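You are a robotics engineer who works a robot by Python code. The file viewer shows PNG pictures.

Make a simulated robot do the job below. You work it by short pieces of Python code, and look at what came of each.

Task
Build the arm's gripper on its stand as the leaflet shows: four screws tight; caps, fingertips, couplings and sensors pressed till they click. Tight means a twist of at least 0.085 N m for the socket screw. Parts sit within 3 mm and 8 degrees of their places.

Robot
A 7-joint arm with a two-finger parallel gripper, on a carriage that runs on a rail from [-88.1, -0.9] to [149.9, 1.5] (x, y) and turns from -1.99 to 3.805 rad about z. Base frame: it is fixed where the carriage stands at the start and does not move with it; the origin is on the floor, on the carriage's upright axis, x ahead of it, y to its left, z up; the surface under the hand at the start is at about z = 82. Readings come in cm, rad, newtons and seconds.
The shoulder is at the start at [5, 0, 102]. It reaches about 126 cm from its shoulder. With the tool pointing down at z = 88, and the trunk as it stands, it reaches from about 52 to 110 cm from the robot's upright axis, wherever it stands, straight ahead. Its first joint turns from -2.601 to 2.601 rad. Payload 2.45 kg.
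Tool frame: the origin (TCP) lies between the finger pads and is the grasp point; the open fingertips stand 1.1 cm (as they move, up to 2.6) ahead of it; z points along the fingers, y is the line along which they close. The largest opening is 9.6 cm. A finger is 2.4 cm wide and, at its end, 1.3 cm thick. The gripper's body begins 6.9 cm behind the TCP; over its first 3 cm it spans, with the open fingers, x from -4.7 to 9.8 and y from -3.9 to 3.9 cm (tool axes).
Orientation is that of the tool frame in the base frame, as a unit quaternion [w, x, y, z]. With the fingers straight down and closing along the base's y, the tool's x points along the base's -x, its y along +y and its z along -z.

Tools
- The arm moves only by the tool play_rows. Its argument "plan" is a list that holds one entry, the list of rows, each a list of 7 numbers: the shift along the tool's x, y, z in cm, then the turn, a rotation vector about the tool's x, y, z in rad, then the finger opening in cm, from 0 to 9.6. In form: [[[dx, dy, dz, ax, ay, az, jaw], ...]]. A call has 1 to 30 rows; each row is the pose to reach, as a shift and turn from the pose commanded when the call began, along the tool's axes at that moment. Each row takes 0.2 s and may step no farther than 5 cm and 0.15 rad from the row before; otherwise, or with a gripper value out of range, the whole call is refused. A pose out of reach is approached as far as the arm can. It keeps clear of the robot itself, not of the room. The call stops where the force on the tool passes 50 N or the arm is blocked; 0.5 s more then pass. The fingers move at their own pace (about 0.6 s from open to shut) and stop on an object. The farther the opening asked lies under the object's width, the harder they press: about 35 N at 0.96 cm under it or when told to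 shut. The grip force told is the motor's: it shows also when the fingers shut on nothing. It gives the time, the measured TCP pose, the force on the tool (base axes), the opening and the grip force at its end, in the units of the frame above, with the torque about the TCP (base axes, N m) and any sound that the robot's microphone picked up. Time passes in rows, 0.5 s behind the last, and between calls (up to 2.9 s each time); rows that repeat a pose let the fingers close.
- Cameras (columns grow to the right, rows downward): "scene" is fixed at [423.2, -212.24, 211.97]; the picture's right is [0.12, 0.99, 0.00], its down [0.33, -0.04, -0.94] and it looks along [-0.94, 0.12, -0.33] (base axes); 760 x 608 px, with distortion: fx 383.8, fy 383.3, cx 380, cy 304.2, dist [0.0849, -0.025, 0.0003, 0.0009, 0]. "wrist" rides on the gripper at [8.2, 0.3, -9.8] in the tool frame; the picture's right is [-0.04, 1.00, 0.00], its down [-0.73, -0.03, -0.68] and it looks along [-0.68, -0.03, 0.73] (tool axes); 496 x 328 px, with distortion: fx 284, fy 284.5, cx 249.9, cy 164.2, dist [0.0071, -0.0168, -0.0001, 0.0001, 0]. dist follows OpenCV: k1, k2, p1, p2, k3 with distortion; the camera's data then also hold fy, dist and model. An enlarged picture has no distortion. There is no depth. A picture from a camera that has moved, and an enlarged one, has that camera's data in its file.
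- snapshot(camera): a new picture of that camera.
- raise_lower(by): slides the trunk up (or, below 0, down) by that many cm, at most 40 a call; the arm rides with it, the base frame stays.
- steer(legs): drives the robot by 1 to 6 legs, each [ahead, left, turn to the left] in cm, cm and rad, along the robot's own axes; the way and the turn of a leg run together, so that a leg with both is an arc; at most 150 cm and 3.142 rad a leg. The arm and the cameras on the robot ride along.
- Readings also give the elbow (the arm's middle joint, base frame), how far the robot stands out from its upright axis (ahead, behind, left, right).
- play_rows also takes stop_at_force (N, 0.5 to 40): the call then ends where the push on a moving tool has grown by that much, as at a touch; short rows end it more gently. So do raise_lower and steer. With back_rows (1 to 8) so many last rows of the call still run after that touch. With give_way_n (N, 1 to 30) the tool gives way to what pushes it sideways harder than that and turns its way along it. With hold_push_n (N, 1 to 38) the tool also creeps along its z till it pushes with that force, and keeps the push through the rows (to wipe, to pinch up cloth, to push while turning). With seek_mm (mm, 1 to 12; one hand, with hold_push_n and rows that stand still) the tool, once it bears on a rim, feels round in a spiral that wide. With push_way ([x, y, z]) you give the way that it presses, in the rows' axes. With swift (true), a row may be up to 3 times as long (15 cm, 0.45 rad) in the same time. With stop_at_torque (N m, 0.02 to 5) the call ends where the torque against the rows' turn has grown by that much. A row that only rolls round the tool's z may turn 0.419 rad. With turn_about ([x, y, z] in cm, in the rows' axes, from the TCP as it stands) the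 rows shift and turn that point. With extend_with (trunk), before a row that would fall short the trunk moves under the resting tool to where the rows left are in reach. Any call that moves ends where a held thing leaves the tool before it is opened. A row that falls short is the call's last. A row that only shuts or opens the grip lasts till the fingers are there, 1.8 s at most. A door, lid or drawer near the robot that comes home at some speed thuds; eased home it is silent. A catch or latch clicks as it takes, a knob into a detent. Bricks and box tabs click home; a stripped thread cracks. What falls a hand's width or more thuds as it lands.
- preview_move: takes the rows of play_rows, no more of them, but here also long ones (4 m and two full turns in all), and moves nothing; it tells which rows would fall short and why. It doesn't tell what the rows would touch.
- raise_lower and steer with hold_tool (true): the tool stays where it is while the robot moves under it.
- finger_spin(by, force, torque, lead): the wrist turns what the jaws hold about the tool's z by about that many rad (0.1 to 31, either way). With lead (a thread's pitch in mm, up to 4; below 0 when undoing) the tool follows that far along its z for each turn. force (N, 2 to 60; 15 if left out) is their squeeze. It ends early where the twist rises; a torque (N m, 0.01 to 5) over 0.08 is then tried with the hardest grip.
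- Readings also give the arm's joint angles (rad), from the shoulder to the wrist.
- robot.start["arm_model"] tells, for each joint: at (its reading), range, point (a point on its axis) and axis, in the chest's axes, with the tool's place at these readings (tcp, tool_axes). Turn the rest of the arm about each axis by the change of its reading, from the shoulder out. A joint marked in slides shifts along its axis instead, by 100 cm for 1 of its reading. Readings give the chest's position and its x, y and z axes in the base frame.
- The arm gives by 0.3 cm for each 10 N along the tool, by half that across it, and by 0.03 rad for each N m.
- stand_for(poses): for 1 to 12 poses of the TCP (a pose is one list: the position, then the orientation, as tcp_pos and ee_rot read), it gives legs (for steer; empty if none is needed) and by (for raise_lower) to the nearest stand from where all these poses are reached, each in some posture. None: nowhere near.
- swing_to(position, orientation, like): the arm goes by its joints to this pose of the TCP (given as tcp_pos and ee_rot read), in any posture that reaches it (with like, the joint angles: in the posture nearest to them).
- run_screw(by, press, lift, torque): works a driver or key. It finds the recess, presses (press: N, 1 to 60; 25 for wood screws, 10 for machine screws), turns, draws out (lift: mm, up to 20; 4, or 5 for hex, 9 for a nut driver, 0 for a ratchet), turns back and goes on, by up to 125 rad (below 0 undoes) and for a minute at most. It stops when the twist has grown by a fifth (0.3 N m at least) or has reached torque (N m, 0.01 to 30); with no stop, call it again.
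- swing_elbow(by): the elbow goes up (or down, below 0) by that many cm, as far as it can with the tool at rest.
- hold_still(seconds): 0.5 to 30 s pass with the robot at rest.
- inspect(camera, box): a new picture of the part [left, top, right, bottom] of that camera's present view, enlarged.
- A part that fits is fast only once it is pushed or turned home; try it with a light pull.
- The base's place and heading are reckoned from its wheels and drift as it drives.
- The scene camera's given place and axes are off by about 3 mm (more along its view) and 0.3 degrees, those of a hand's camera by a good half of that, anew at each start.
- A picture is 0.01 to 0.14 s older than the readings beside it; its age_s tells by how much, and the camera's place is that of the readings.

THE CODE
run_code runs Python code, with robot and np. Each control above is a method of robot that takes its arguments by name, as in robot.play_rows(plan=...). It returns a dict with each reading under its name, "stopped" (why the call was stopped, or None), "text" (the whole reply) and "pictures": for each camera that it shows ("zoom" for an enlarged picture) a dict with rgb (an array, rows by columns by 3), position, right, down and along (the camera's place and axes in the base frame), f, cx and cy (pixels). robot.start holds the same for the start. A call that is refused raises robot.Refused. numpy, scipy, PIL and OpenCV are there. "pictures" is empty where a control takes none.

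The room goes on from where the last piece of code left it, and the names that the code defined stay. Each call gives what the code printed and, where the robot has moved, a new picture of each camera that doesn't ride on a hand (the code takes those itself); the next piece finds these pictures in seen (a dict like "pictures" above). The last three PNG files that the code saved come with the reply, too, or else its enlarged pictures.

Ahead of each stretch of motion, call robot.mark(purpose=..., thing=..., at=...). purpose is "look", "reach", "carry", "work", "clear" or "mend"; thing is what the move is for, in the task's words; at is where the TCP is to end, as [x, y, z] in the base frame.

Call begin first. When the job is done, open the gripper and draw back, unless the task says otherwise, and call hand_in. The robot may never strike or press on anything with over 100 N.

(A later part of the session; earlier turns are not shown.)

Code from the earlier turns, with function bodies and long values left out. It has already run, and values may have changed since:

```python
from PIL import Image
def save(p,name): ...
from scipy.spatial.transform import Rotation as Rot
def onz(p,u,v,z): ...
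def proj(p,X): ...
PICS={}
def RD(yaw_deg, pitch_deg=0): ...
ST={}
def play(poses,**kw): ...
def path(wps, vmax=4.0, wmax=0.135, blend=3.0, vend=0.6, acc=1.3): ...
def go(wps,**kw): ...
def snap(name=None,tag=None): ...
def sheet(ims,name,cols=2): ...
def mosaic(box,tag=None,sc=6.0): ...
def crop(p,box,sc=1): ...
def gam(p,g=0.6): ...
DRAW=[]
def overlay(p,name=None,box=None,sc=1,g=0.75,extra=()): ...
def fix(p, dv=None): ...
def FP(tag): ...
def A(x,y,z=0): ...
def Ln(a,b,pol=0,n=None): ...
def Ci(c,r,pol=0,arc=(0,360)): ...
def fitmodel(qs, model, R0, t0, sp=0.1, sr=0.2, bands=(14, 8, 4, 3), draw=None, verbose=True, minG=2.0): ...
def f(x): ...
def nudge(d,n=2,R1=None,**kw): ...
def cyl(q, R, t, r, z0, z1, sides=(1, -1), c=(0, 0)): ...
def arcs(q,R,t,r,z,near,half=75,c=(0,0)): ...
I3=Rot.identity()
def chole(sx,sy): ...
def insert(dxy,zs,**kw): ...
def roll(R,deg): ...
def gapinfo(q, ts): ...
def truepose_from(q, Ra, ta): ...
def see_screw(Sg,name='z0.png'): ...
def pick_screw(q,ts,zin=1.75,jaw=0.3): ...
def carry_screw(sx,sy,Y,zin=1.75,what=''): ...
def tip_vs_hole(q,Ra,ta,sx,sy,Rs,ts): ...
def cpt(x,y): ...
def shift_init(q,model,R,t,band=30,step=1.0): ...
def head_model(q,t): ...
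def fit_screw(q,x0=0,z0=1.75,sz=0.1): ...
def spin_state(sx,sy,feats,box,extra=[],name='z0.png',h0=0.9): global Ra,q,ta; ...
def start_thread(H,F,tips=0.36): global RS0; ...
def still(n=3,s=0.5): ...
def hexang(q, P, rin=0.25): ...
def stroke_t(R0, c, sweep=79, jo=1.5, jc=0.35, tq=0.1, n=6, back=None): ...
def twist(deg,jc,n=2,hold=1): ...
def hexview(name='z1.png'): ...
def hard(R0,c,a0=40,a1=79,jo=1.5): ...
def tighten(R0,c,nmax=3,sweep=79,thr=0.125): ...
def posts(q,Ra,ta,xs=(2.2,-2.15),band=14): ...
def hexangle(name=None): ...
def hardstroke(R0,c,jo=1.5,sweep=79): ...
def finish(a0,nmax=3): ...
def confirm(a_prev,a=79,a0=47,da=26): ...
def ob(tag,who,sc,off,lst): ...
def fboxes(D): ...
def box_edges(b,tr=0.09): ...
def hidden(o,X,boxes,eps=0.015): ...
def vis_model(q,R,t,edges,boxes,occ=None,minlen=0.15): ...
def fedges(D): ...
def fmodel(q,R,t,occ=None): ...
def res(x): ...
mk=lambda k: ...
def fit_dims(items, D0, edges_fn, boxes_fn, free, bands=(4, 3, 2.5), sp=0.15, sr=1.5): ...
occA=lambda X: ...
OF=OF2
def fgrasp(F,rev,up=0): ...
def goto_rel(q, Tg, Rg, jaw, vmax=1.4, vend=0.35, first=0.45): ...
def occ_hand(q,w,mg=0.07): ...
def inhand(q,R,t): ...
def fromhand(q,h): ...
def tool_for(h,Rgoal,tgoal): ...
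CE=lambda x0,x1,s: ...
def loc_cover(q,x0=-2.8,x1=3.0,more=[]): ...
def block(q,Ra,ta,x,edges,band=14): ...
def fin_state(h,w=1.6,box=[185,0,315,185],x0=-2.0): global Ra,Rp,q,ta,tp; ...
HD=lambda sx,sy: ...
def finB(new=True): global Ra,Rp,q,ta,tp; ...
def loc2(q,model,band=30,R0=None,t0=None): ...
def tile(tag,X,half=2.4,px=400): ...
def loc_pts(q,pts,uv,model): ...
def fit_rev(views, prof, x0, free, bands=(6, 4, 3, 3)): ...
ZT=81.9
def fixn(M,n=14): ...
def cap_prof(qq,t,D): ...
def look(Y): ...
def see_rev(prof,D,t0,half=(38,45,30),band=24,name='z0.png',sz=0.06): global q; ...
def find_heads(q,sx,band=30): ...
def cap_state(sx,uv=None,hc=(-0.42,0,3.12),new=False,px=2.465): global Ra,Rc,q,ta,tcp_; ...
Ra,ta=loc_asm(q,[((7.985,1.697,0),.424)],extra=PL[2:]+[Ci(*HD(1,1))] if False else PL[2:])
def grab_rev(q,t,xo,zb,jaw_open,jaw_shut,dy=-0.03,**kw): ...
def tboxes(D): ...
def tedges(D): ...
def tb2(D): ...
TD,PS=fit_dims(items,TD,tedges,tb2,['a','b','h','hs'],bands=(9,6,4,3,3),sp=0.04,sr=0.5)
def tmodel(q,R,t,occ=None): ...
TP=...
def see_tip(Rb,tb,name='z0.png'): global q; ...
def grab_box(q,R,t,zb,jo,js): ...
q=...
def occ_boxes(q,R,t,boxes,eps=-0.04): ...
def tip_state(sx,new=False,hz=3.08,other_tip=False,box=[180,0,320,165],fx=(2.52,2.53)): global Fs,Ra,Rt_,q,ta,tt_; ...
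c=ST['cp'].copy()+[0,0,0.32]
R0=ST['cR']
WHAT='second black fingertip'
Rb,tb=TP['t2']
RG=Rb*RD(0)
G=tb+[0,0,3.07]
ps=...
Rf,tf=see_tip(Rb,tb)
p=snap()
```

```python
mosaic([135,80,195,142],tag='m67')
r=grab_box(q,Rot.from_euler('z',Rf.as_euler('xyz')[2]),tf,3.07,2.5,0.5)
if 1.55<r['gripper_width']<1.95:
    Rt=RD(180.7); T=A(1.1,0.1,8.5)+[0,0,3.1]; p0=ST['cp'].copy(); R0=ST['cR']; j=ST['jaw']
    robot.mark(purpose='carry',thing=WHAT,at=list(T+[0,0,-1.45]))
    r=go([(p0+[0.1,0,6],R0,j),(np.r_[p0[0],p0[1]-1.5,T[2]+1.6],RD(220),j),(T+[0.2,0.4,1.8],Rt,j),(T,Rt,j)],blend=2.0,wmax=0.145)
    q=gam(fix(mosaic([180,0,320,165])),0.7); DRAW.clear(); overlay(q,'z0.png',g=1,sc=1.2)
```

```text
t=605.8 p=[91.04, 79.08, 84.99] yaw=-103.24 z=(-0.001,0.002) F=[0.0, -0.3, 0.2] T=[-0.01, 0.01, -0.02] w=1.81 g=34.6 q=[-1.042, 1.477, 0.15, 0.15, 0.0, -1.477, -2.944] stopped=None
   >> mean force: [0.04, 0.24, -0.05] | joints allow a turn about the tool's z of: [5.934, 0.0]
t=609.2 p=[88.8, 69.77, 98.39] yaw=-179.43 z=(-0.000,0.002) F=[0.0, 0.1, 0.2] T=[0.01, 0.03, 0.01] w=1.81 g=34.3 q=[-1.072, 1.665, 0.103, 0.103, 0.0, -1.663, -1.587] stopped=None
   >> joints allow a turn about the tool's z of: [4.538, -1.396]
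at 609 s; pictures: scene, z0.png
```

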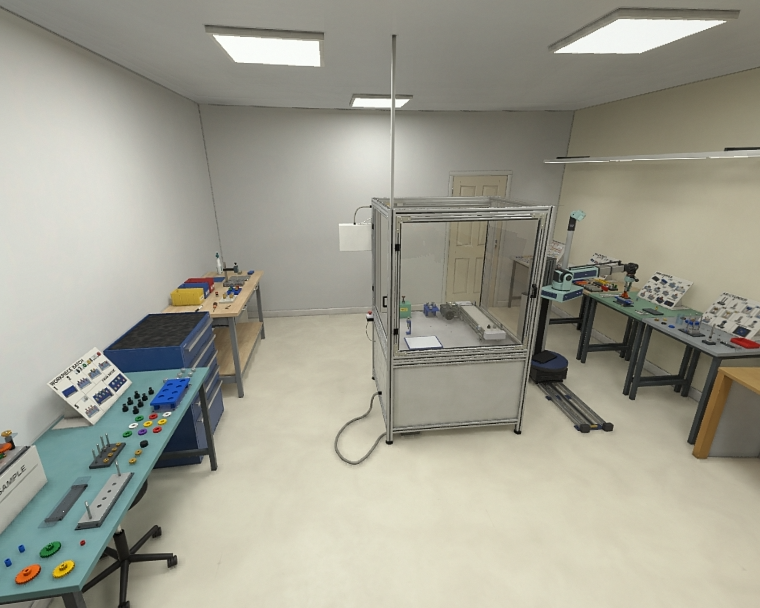

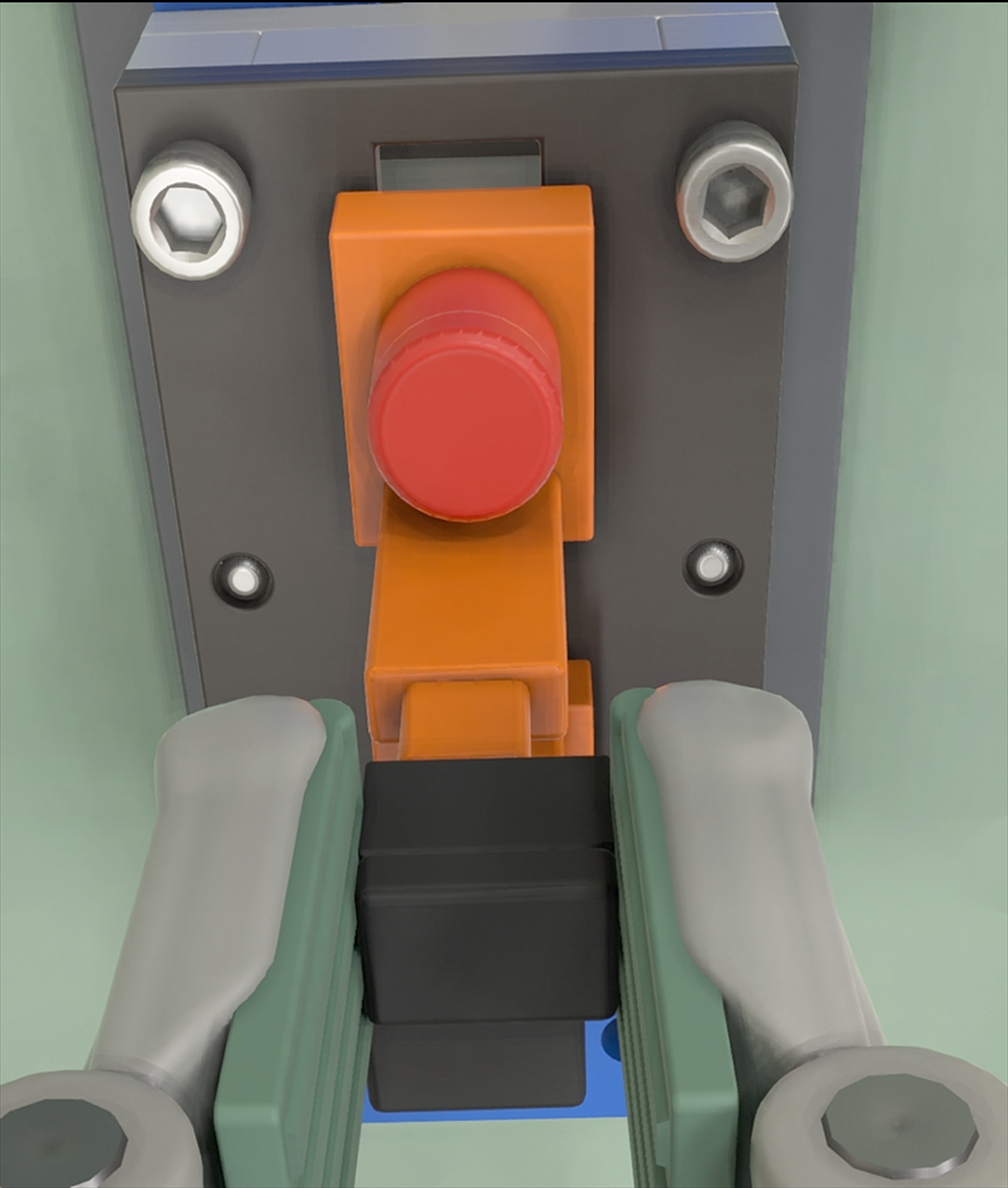

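```python
def tip_state2(new=False,hz=3.12):
    global q,Ra,ta,Rt_,tt_
    if new: q=gam(fix(mosaic([180,0,320,165])),0.7)
    DRAW.clear(); Ra,ta=loc_cover(q,x0=0.3,x1=2.6)
    oc=occ_hand(q,1.8); R0_=q['tR']*RD(0).inv(); t0=q['tp']+q['tR'].apply([-0.08,0,hz])
    M=[e for e in tmodel(q,R0_,t0,oc) if abs(e[1][1]-e[2][1])>0.5]
    Rt_,tt_=fitmodel(q,M,R0_,t0,[0.1,0.002,0.04],[0.05,0.6,1.0],bands=(9,5,3,3),verbose=False)
    print('tip in tool',q['tR'].inv().apply(tt_-q['tp']),'in asm',Ra.inv().apply(tt_-ta),np.degrees((Ra.inv()*Rt_).as_euler('xyz')))
    ot=occ_boxes(q,Rt_,tt_,tboxes(TD))
    Rg=Ra*Rot.from_euler('z',180,degrees=True); tg=ta+Ra.apply([2.535,0.01,2.73]); cb=occ_boxes(q,Rg,tg,[(-.75,.75,-.75,.75,0.95,2.5)])
    M=fmodel(q,Rg,tg,lambda X:oc(X)|ot(X)|cb(X)); Rg,tg=fitmodel(q,M,Rg,tg,[0.1,0.1,0.02],[0.8,1.5,1.5],bands=(8,5,3,3),verbose=False)
    print('finger',Ra.inv().apply(tg-ta),np.degrees((Ra.inv()*Rg).as_euler('xyz')),'tongue top',Ra.inv().apply(tg+Rg.apply([1.375,0,OF['h2']])-ta))
    overlay(q,'z0.png',g=1,sc=1.2)
tip_state2()
```

```text
shifts [(-2.0, -4.0, 2.5), (-6.0, -5.0, 2.4)]
fit t [87.774 69.819 86.912] d [-0.058  0.002 -0.068] rot [-0.009  0.003 -0.052] sd [0.009 0.005 0.013] [0.095 0.099 0.07 ] med 0.30 inl 0.80
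asm shift [0.061 0.043 0.055]
tip in tool [-0.116 -0.     3.152] in asm [ 0.926 -0.185  8.44 ] [  -0.206    0.179 -179.959]
finger [ 2.596 -0.003  2.773] [  0.024   1.095 179.886] tongue top [1.117 0.002 8.159]
at 609 s; pictures: z0.png
```

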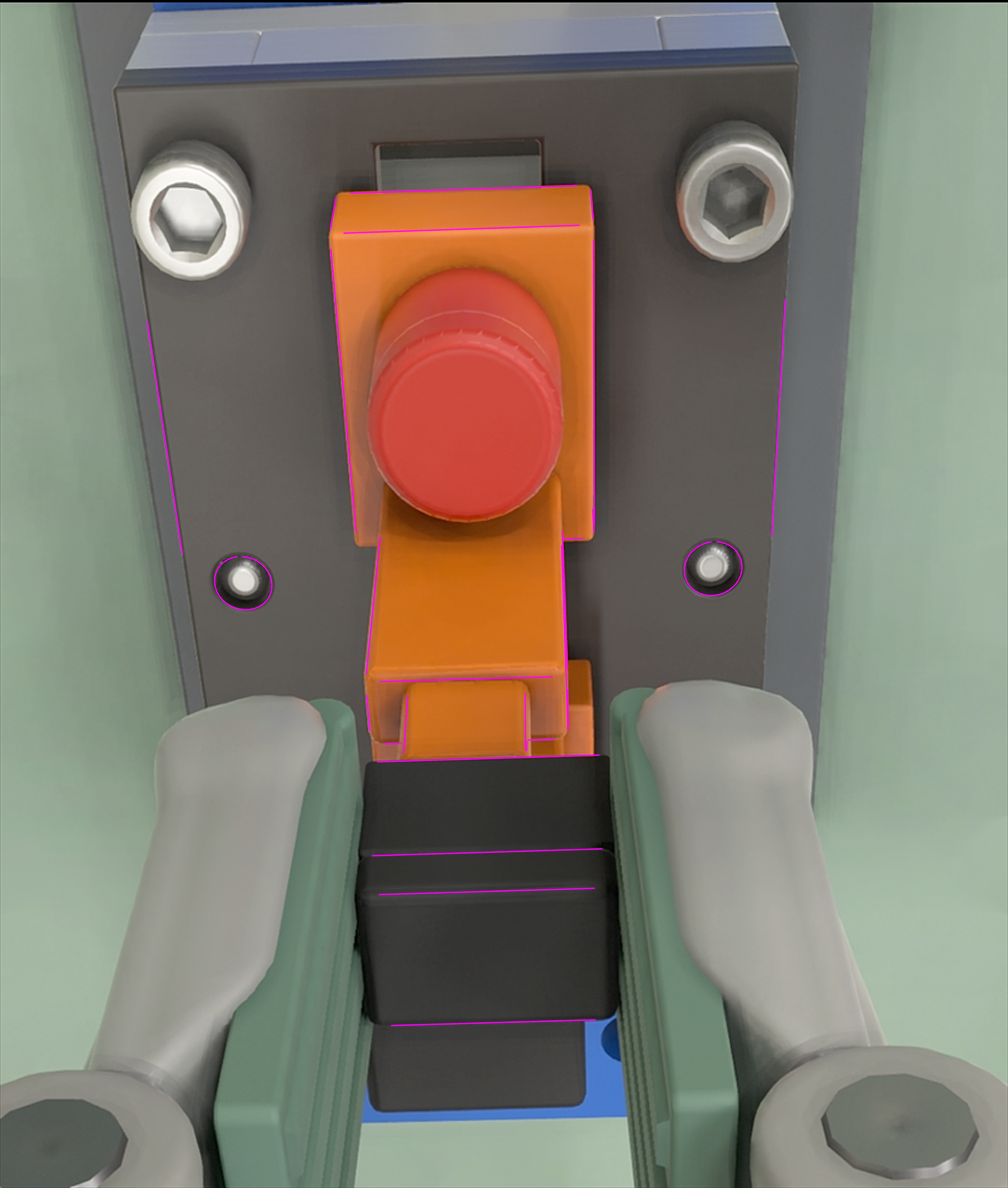

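```python
r=nudge([0.2,0.18,-0.08],n=2); tip_state2(True,hz=3.14)
```

```text
t=610.1 p=[88.85, 69.99, 98.33] yaw=-179.31 z=(-0.000,0.002) F=[-0.7, 0.4, -0.2] T=[0.0, -0.01, 0.0] w=1.81 g=34.9 q=[-1.068, 1.663, 0.105, 0.105, 0.0, -1.662, -1.59] stopped=None
   >> joints allow a turn about the tool's z of: [4.538, -1.396]
shifts [(-2.0, 4.0, 2.5), (-6.0, 2.0, 2.4)]
fit t [87.686 69.819 86.923] d [-0.082 -0.001 -0.116] rot [-0.011  0.005 -0.044] sd [0.009 0.005 0.013] [0.095 0.099 0.071] med 0.28 inl 0.80
asm shift [-0.027  0.043  0.066]
tip in tool [-0.086 -0.     3.1  ] in asm [1.163 0.08  8.403] [ -0.201   0.083 179.95 ]
finger [2.594 0.002 2.765] [ -0.067   1.189 179.815] tongue top [1.107 0.001 8.149]
at 610 s; pictures: scene, z0.png
```

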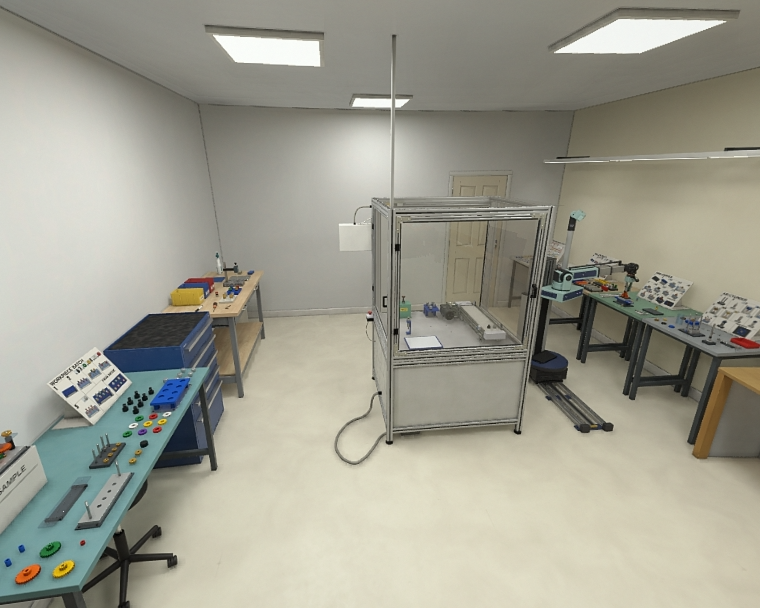

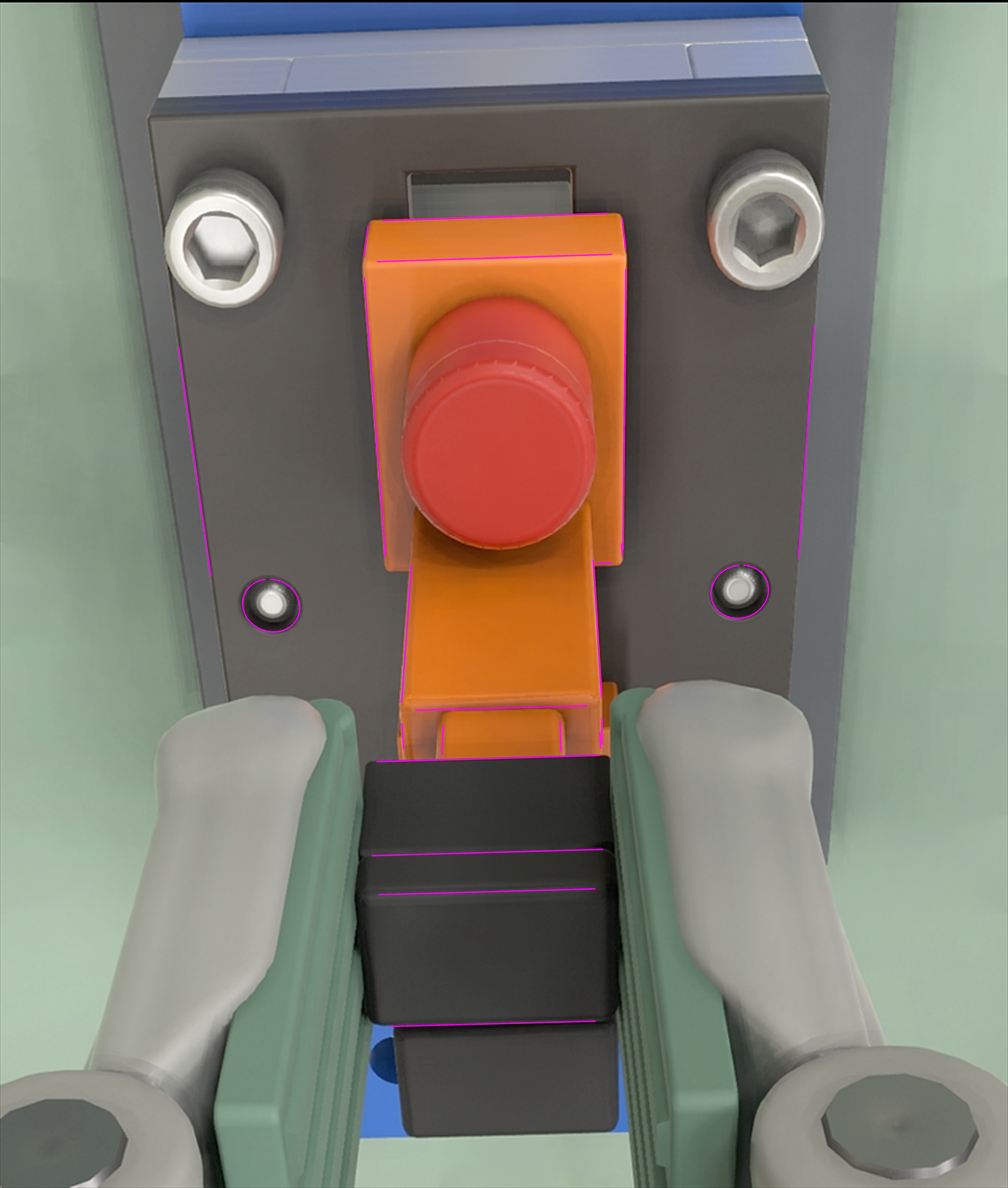

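```python
r=nudge([-0.01,-0.1,-0.1],n=1); tip_state2(True,hz=3.13)
```

```text
t=610.6 p=[88.98, 69.83, 98.26] yaw=-179.31 z=(-0.000,0.002) F=[-0.5, 0.4, 0.2] T=[0.01, -0.02, 0.03] w=1.81 g=34.7 q=[-1.068, 1.663, 0.105, 0.105, 0.0, -1.66, -1.59] stopped=None
   >> joints allow a turn about the tool's z of: [4.538, -1.396]
shifts [(-4.0, 6.0, 2.5), (-6.0, 4.0, 2.4)]
fit t [87.654 69.828 86.907] d [-0.055 -0.004 -0.064] rot [-0.008  0.007 -0.05 ] sd [0.009 0.005 0.013] [0.094 0.099 0.07 ] med 0.30 inl 0.80
asm shift [-0.059  0.052  0.05 ]
tip in tool [-0.082 -0.     3.094] in asm [1.17  0.002 8.329] [ -0.269   0.028 179.9  ]
finger [2.598 0.    2.776] [  0.029   1.016 179.678] tongue top [1.127 0.011 8.165]
at 611 s; pictures: scene, z0.png
```

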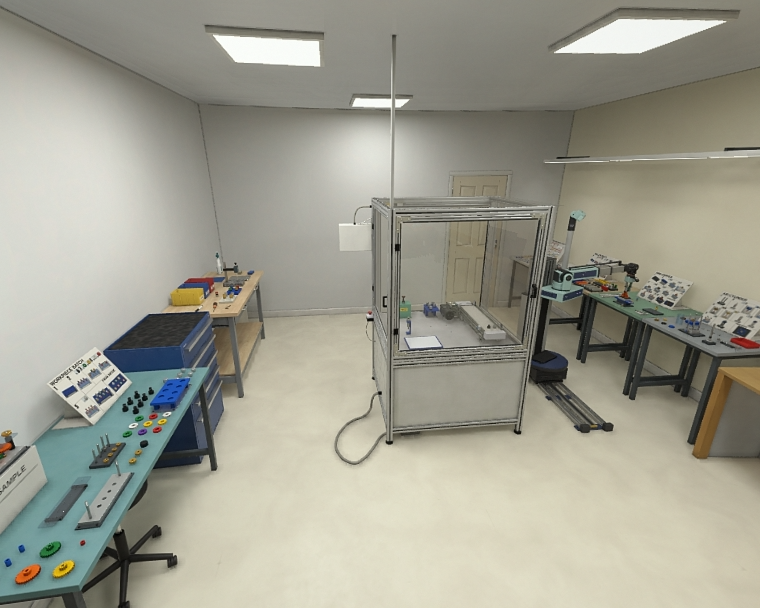

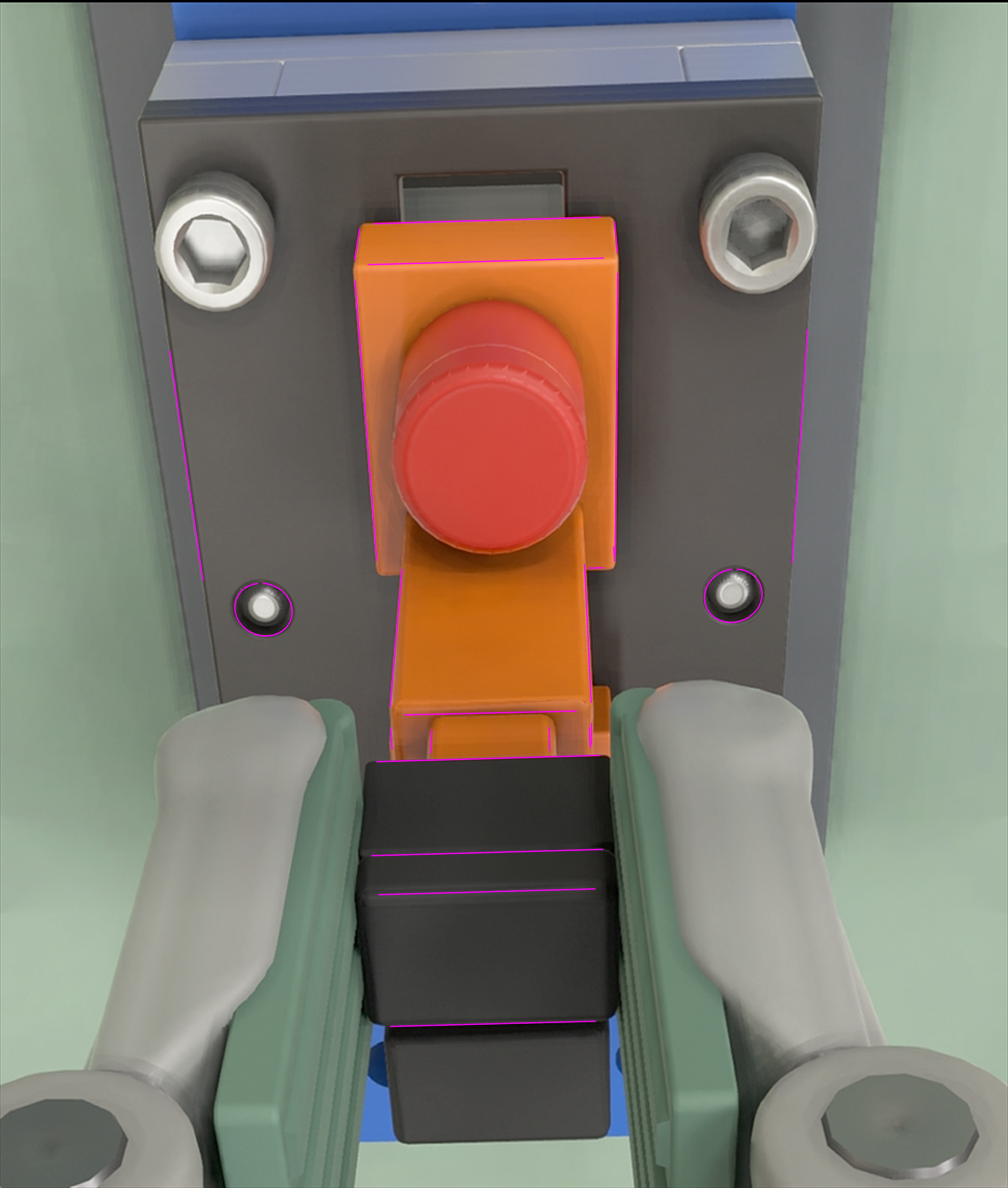

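```python
robot.mark(purpose='work',thing=WHAT,at=list(ST['cp']+[0,0,-1.24]))
r=insert([0,-0.02],[0.07,0.17,0.29,0.43,0.6,0.78,0.96,1.12,1.27,1.41,1.54,1.66],stop_at_force=14)
tip_state2(True,hz=3.13)
```

```text
t=613.2 p=[89.02, 69.65, 97.08] yaw=-179.31 z=(-0.000,0.006) F=[-1.0, 1.4, 11.5] T=[0.1, 0.0, 0.04] w=1.81 g=34.9 q=[-1.068, 1.644, 0.103, 0.103, 0.002, -1.639, -1.59] stopped=None
   >> joints allow a turn about the tool's z of: [4.538, -1.396] | heard: snap
shifts [(-10.0, 5.0, 2.6), (-11.0, 3.0, 2.4)]
fit t [87.694 69.916 86.897] d [-0.009  0.025 -0.026] rot [-0.001  0.005 -0.041] sd [0.009 0.005 0.012] [0.094 0.099 0.069] med 0.36 inl 0.79
asm shift [-0.019  0.141  0.041]
tip in tool [-0.083 -0.     3.095] in asm [ 1.148 -0.121  7.087] [ -0.446  -0.084 179.903]
finger [ 2.658 -0.046  2.77 ] [  -0.156    4.609 -179.578] tongue top [ 0.853 -0.074  8.056]
at 613 s; pictures: scene, z0.png
```

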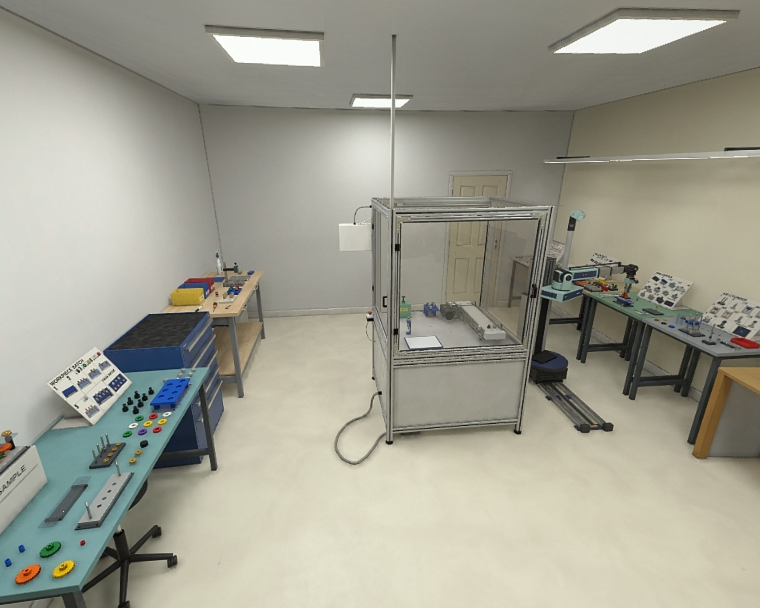

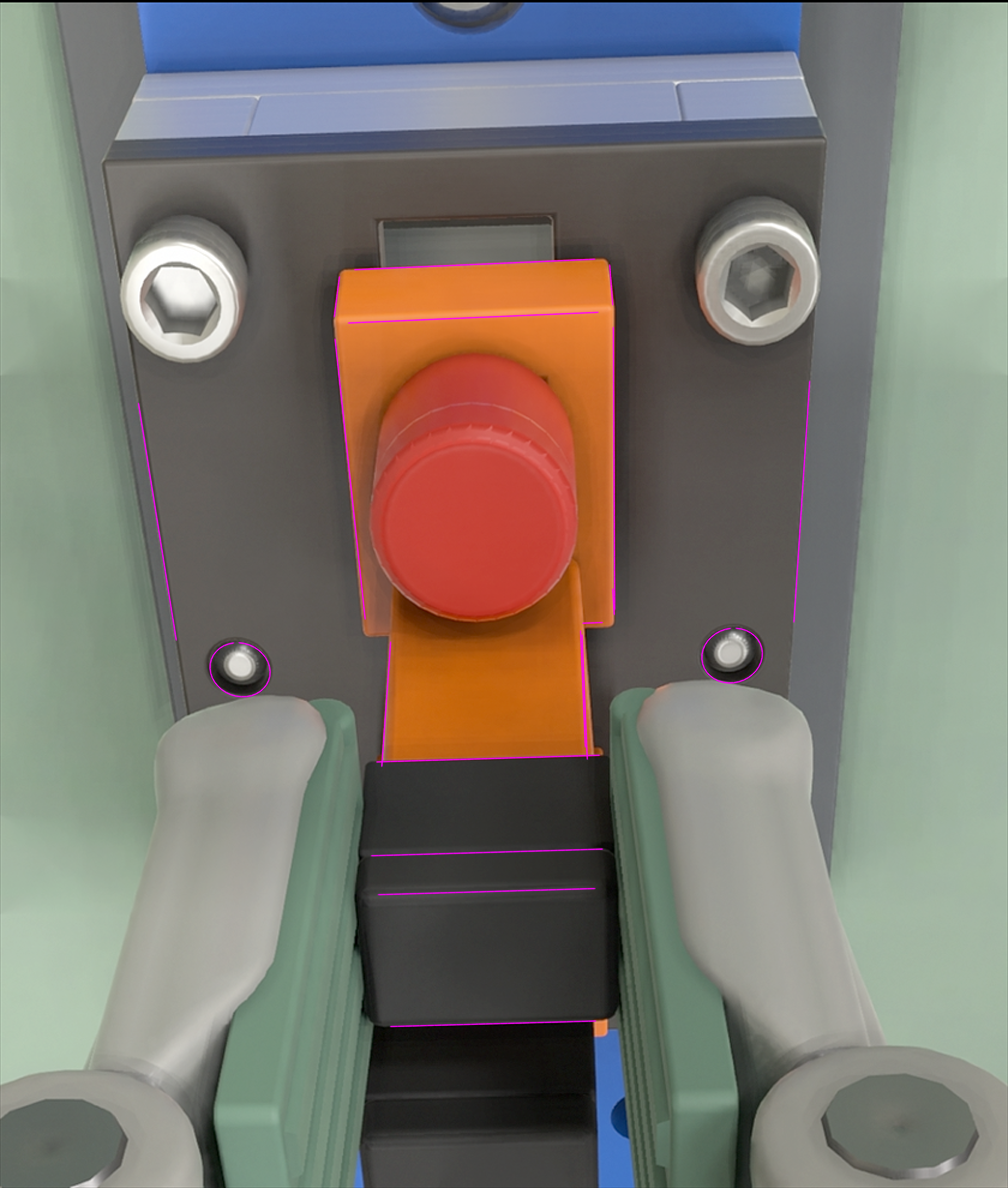

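```python
C1,C2_,S1,S2=[np.array(v) for v in([80.74,89.14,ZT],[93.75,64.22,ZT],[86.57,79.29,ZT],[106.9,87.1,ZT])]
L=[('m64',C1),('m12c',C1),('m63',C1),('m60',C2_),('m7',C2_),('m8',C2_),('m40',C2_),('m4',C2_),('m67',S1),('m61',S1),('m62',S2),('m65',S2)]
sheet([tile(t,X+[0,0,1.7],2.3) for t,X in L],'z0.png',cols=4)
```

```text
at 613 s; pictures: z0.png
```

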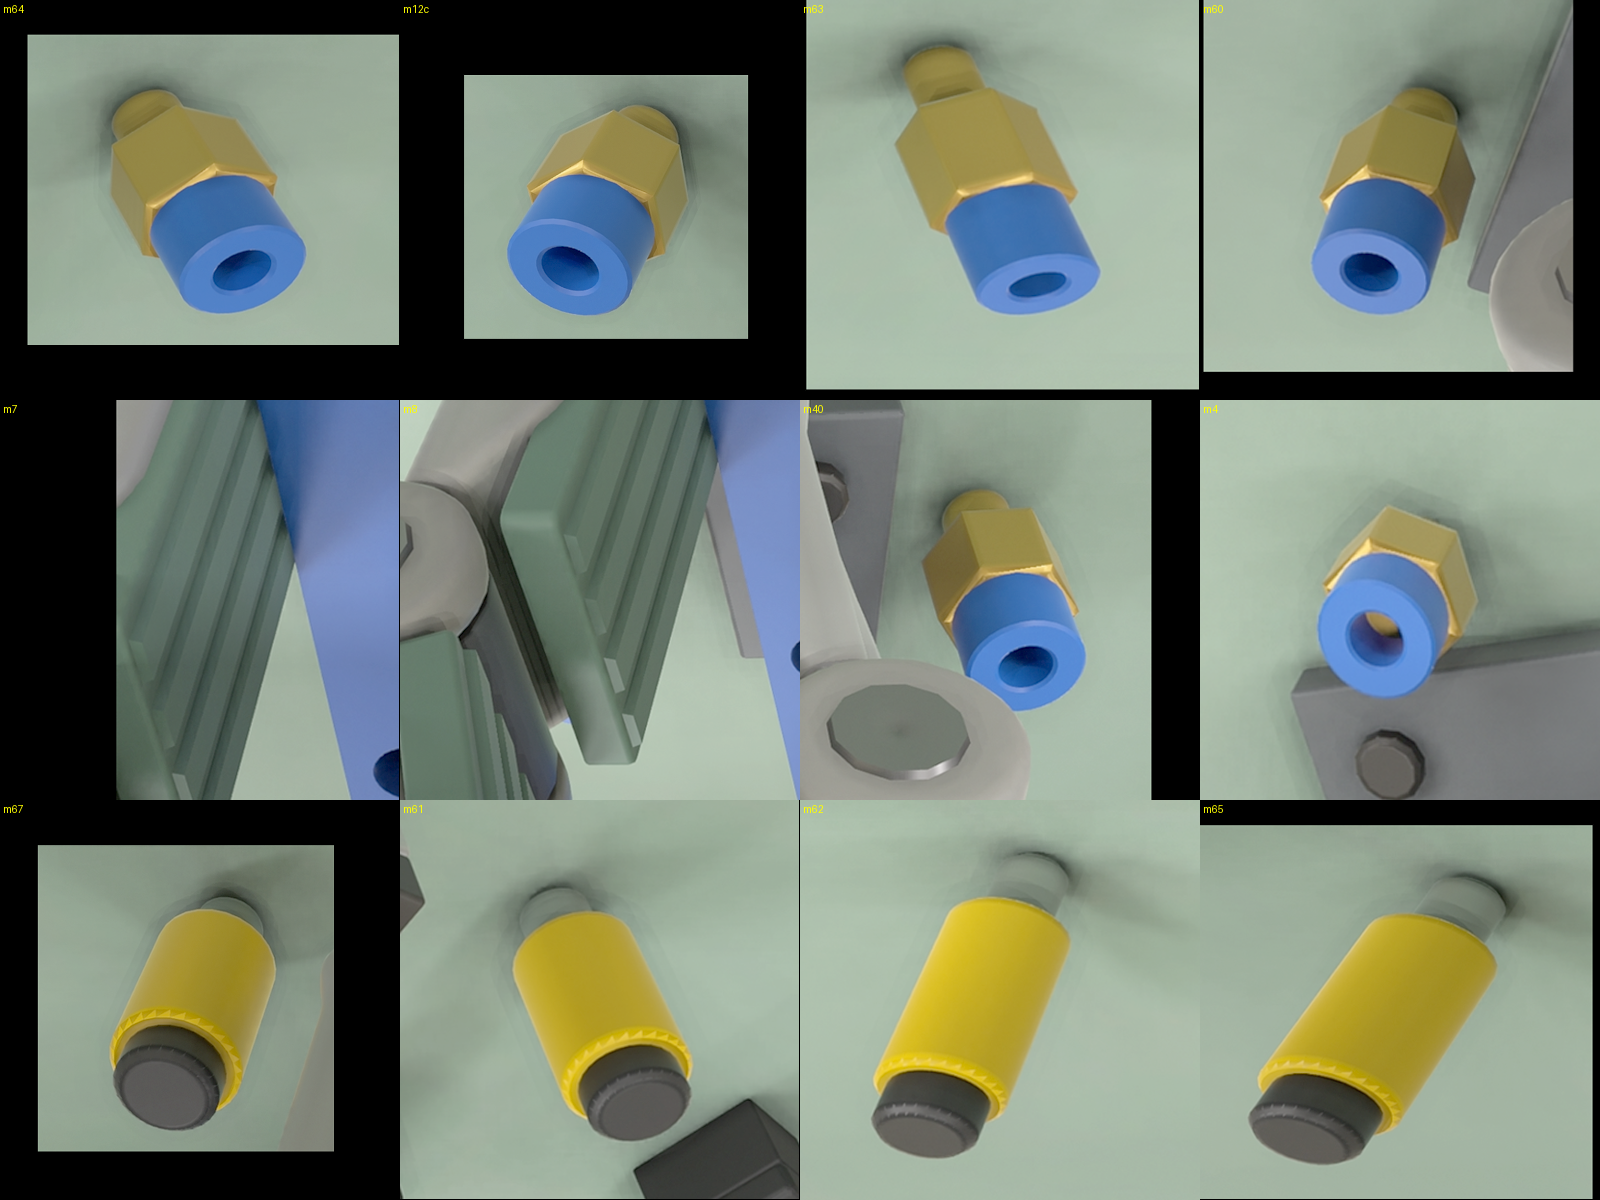

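```python
def hexv(D,th,z): return [np.array([D['R']*np.cos(np.radians(th+60*k)),D['R']*np.sin(np.radians(th+60*k)),z]) for k in range(7)]
def cpl_prof(qq,t,D,th=None,stem=True):
    if th is None: th=D['thA'] if np.hypot(t[0]-80.7,t[1]-89.1)<3 else D['thB']
    M=[Ci([0,0,D['h']],D['rb'])]+arcs(qq,I3,t,D['r']-0.01,D['h']-0.02,False,half=82)+cyl(qq,I3,t,D['r'],D['h2']+0.12,D['h']-0.08)+arcs(qq,I3,t,D['r'],D['h2'],True,half=52)
    if stem: M+=arcs(qq,I3,t,D['rs'],0.04,True,half=42)
    o=qq['position']-t; a=np.degrees(np.arctan2(o[1],o[0])); k0=int(np.round((a-th-30)/60)); V=lambda k,z:np.array([D['R']*np.cos(np.radians(th+60*k)),D['R']*np.sin(np.radians(th+60*k)),z])
    for k in(k0-1,k0,k0+1): M.append(Ln(V(k,D['h1'])*[1,1,1]+0.1*(V(k+1,0)-V(k,0)),V(k+1,D['h1'])-0.1*(V(k+1,0)-V(k,0))))
    for k in(k0,k0+1): M.append(Ln(V(k,D['h1']+0.1),V(k,D['h2']-0.15)))
    return fixn(M,10)
def sen_prof(qq,t,D,stem=True):
    M=[Ci([0,0,D['h']],D['rk']-0.08)]+arcs(qq,I3,t,D['rk'],D['h']-0.07,False,half=72)+cyl(qq,I3,t,D['r'],D['h1']+0.15,D['h2']-0.15)+arcs(qq,I3,t,D['r']-0.01,D['h1']+0.03,True,half=62)+arcs(qq,I3,t,D['rk'],D['h2'],True,half=62)
    if stem: M+=arcs(qq,I3,t,D['rs'],0.04,True,half=52)
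    return fixn(M,24)
# first guesses of the hexagons' corner angles from hand-picked corners (top of the hexagon)
def tile_uv(tag,X,u,v,half=2.3,px=400):
    qq=FP(tag); d=(np.array(X)-qq['position'])@qq['along']; uv=proj(qq,X)[0]; hp=half*qq['f']/d; sc=px/(2*hp); return qq,(int(uv[0]-hp)+u/sc,int(uv[1]-hp)+v/sc)
for tag,X,u,v in(('m64',C1,215,165),('m12c',C1,183,162),('m60',C2_,163,170),('m4',C2_,230,158)):
    qq,uv=tile_uv(tag,X+[0,0,1.7],u,v); P_=onz(qq,*uv,ZT+2.12)-X; print(tag,np.hypot(*P_[:2]),np.degrees(np.arctan2(P_[1],P_[0]))%60)
DRAW.clear()
SEN,ims=fit_rev([(FP('m67'),'A'),(FP('m61'),'A'),(FP('m8b'),'A'),(FP('m4'),'A'),(FP('m62'),'B'),(FP('m65'),'B')],sen_prof,dict(h=3.5,rk=0.52,r=0.67,h1=0.9,h2=3.05,rs=0.41,Ax=86.57,Ay=79.29,Bx=106.8,By=87.1),['h','rk','r','h1','h2','rs','Ax','Ay','Bx','By'],bands=(16,11,7,4,3,3))
sheet(ims,'z0.png',cols=3)
```

```text
m64 0.87534233354585 32.320277662972245
m12c 0.7683525269540544 21.437338844722504
m60 0.8171038145127459 35.916121283823344
m4 0.8005846194748462 42.549970336947325
{'h': 3.46, 'rk': 0.607, 'r': 0.693, 'h1': 0.845, 'h2': 3.128, 'rs': 0.386, 'Ax': 86.62, 'Ay': 79.305, 'Bx': 107.078, 'By': 87.105} [[0.02, 0.04, 0.1], [0.05, -0.01, -0.09], [-0.03, -0.06, 0.04], [-0.04, 0.03, -0.02], [0.04, -0.05, -0.08], [-0.04, 0.05, 0.01]]
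at 613 s; pictures: z0.png
```

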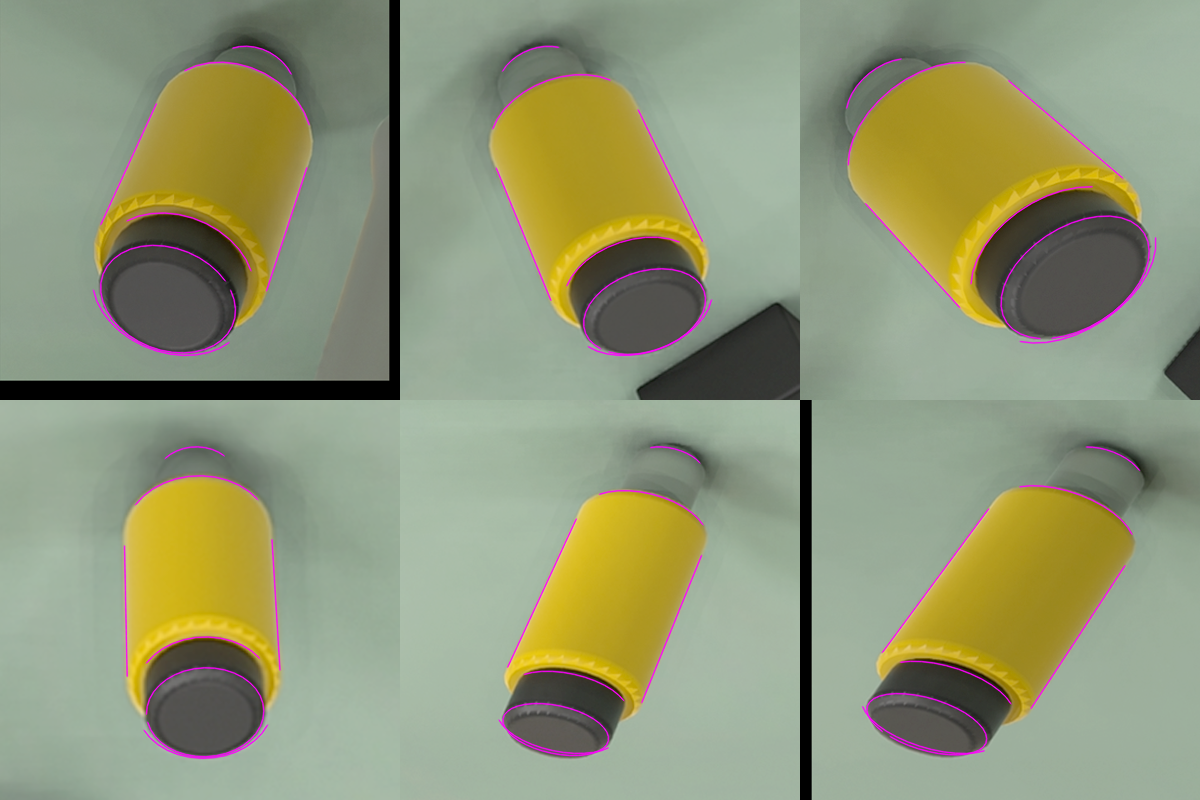

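```python
def sen_prof(qq,t,D,stem=True):
    M=arcs(qq,I3,t,D['rk'],D['h']-0.09,True,half=62)+arcs(qq,I3,t,D['rk']-0.03,D['h']-0.03,False,half=72)+cyl(qq,I3,t,D['r'],D['h1']+0.15,D['h2']-0.15)+arcs(qq,I3,t,D['r']-0.01,D['h1']+0.03,True,half=62)+arcs(qq,I3,t,D['rk'],D['h2'],True,half=62)
    if stem: M+=arcs(qq,I3,t,D['rs'],0.04,True,half=52)
    return fixn(M,24)
DRAW.clear(); SEN.update(rk=0.53,h=3.52,h2=3.08)
SEN,ims=fit_rev([(FP('m67'),'A'),(FP('m61'),'A'),(FP('m8b'),'A'),(FP('m4'),'A'),(FP('m62'),'B'),(FP('m65'),'B')],sen_prof,SEN,['h','rk','r','h1','h2','rs','Ax','Ay','Bx','By'],bands=(10,7,4,3,3))
CPL,ims2=fit_rev([(FP('m64'),'A'),(FP('m12c'),'A'),(FP('m63'),'A'),(FP('m60'),'B'),(FP('m40'),'B'),(FP('m4'),'B')],cpl_prof,dict(h=2.95,r=0.645,rb=0.31,h1=0.85,h2=2.12,R=0.81,rs=0.39,Ax=80.74,Ay=89.14,Bx=93.77,By=64.21,thA=26,thB=40),['h','r','rb','h1','h2','R','rs','Ax','Ay','Bx','By','thA','thB'],bands=(14,10,7,4,3,3))
sheet(ims+ims2,'z0.png',cols=4)
```

```text
{'h': 3.55, 'rk': 0.518, 'r': 0.694, 'h1': 0.858, 'h2': 3.032, 'rs': 0.377, 'Ax': 86.62, 'Ay': 79.301, 'Bx': 107.091, 'By': 87.117} [[0.03, 0.06, 0.1], [0.05, -0.01, -0.09], [-0.04, -0.06, 0.03], [-0.05, 0.01, -0.01], [0.04, -0.05, -0.1], [-0.04, 0.05, -0.0]]
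{'h': 2.927, 'r': 0.645, 'rb': 0.295, 'h1': 0.925, 'h2': 2.064, 'R': 0.81, 'rs': 0.375, 'Ax': 80.739, 'Ay': 89.167, 'Bx': 93.788, 'By': 64.189, 'thA': 29.57, 'thB': 32.042} [[0.02, -0.03, -0.0], [-0.04, 0.06, -0.02], [0.01, -0.03, 0.0], [0.02, -0.02, -0.04], [-0.02, 0.01, -0.01], [-0.01, 0.01, 0.02]]
at 613 s; pictures: z0.png
```

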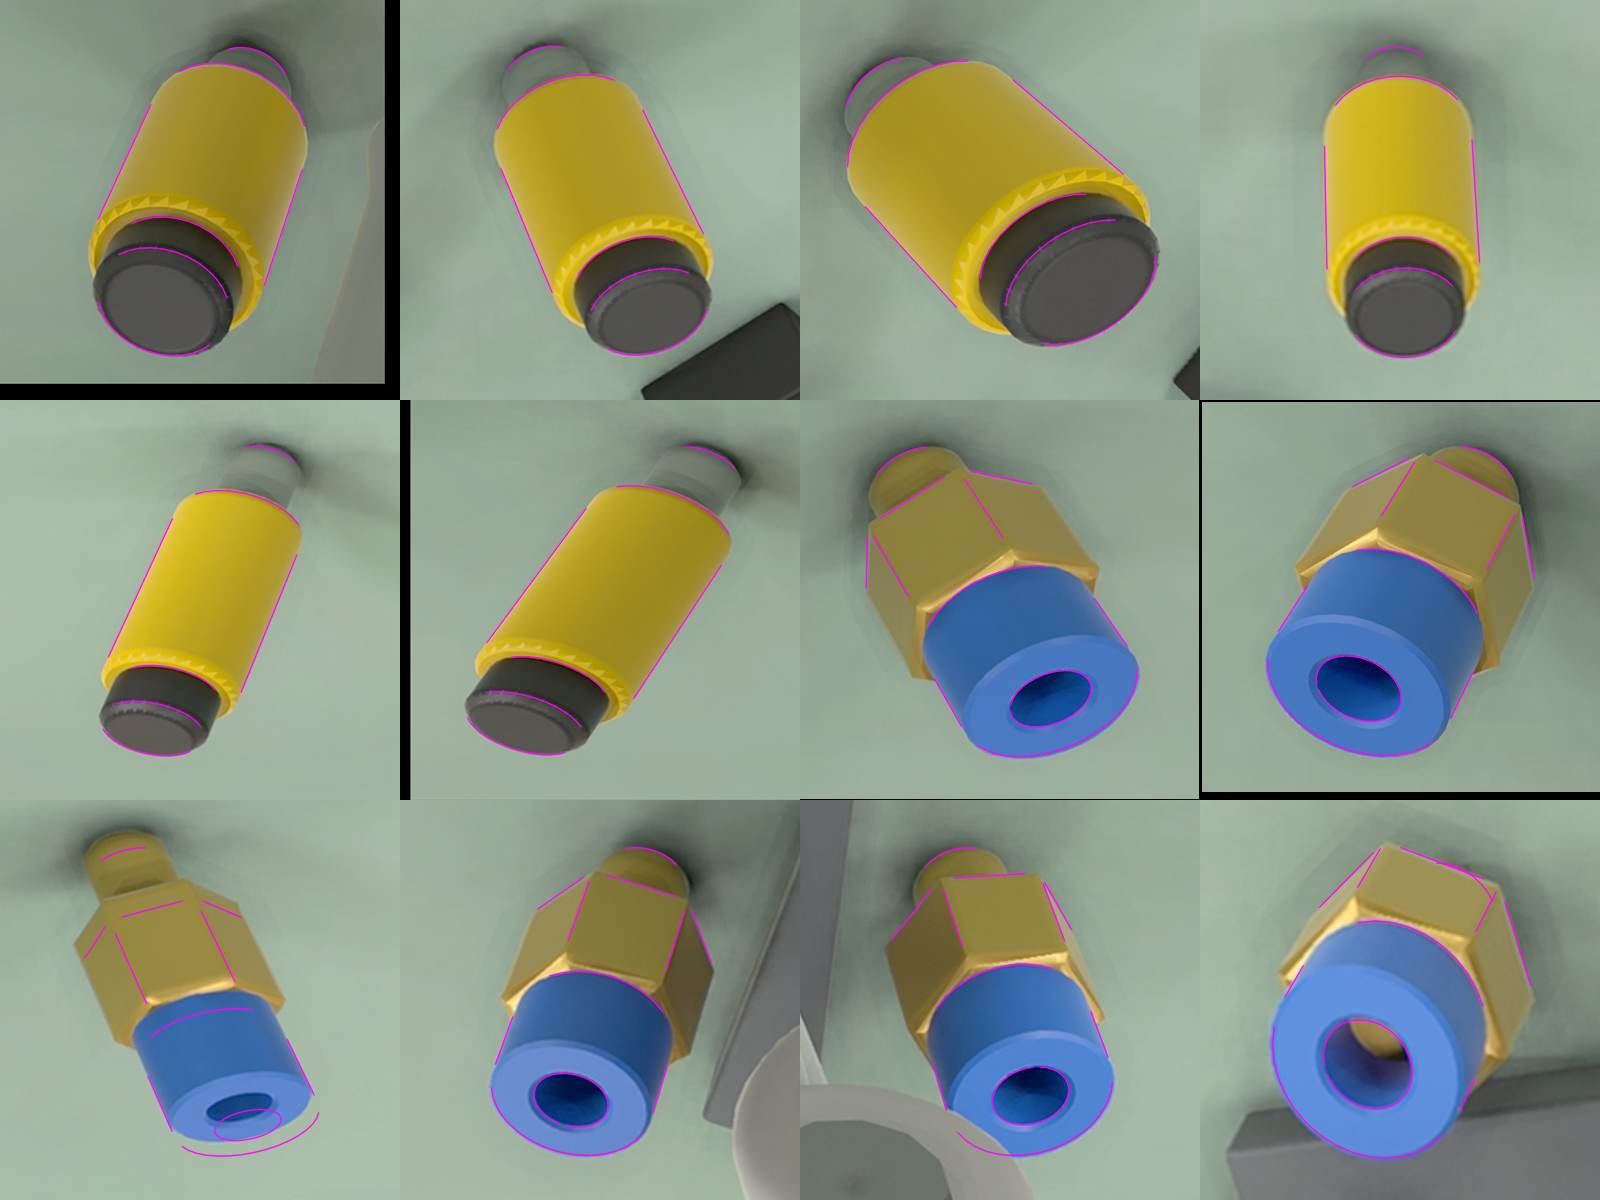

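```python
save(crop(PICS['above'],[420,85,496,225],6),'z2.png')
c=ST['cp'].copy()+[0,0,0.38]; R0=ST['cR']; robot.mark(purpose='clear',thing=WHAT,at=list(c+[0,0,2.6]))
play([(c,R0,0.5),(c,R0,2.6)])
WHAT='first coupling'; Cb=np.array([CPL['Bx'],CPL['By'],ZT]); Y=154; G=Cb+[0,0,3.85]
robot.mark(purpose='reach',thing=WHAT,at=list(G))
ps=path([(c+[0,0,2.8],R0,2.6),(G+[0,-0.1,12.5],RD(Y),2.3),(G+[0,-0.1,6],RD(Y),2.3),(G+[0,0,2.7],RD(Y),2.3)],blend=1.2,wmax=0.145)
print(len(ps)); r=play(ps)
tc=see_rev(cpl_prof,CPL,Cb,half=(39,36,26)); p=snap(); Image.fromarray(p['rgb']).resize((992,656),Image.LANCZOS).save('z1.png')
```

```text
t=614.0 p=[88.85, 69.75, 96.96] yaw=-179.31 z=(-0.002,0.006) F=[-0.5, -0.4, -0.6] T=[0.0, -0.01, -0.02] w=2.64 g=0.3 q=[-1.068, 1.642, 0.103, 0.103, 0.002, -1.637, -1.59] stopped=None
   >> joints allow a turn about the tool's z of: [4.538, -1.396]
9
t=616.4 p=[93.73, 64.01, 88.39] yaw=153.98 z=(-0.004,0.001) F=[-0.5, 0.2, 0.1] T=[-0.04, -0.03, -0.02] w=2.31 g=0.0 q=[-0.988, 1.51, 0.075, 0.075, 0.003, -1.508, -1.204] stopped=None
   >> joints allow a turn about the tool's z of: [4.189, -1.745]
fit t [93.844 64.267 81.936] d [ 0.017 -0.019  0.036] rot [ 0.001  0.036 -0.   ] sd [0.014 0.008 0.029] [0.087 0.089 0.01 ] med 0.34 inl 0.88
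in tool [ 0.042 -0.3    6.5  ]
at 616 s; pictures: scene, z2.png, z0.png, z1.png
```

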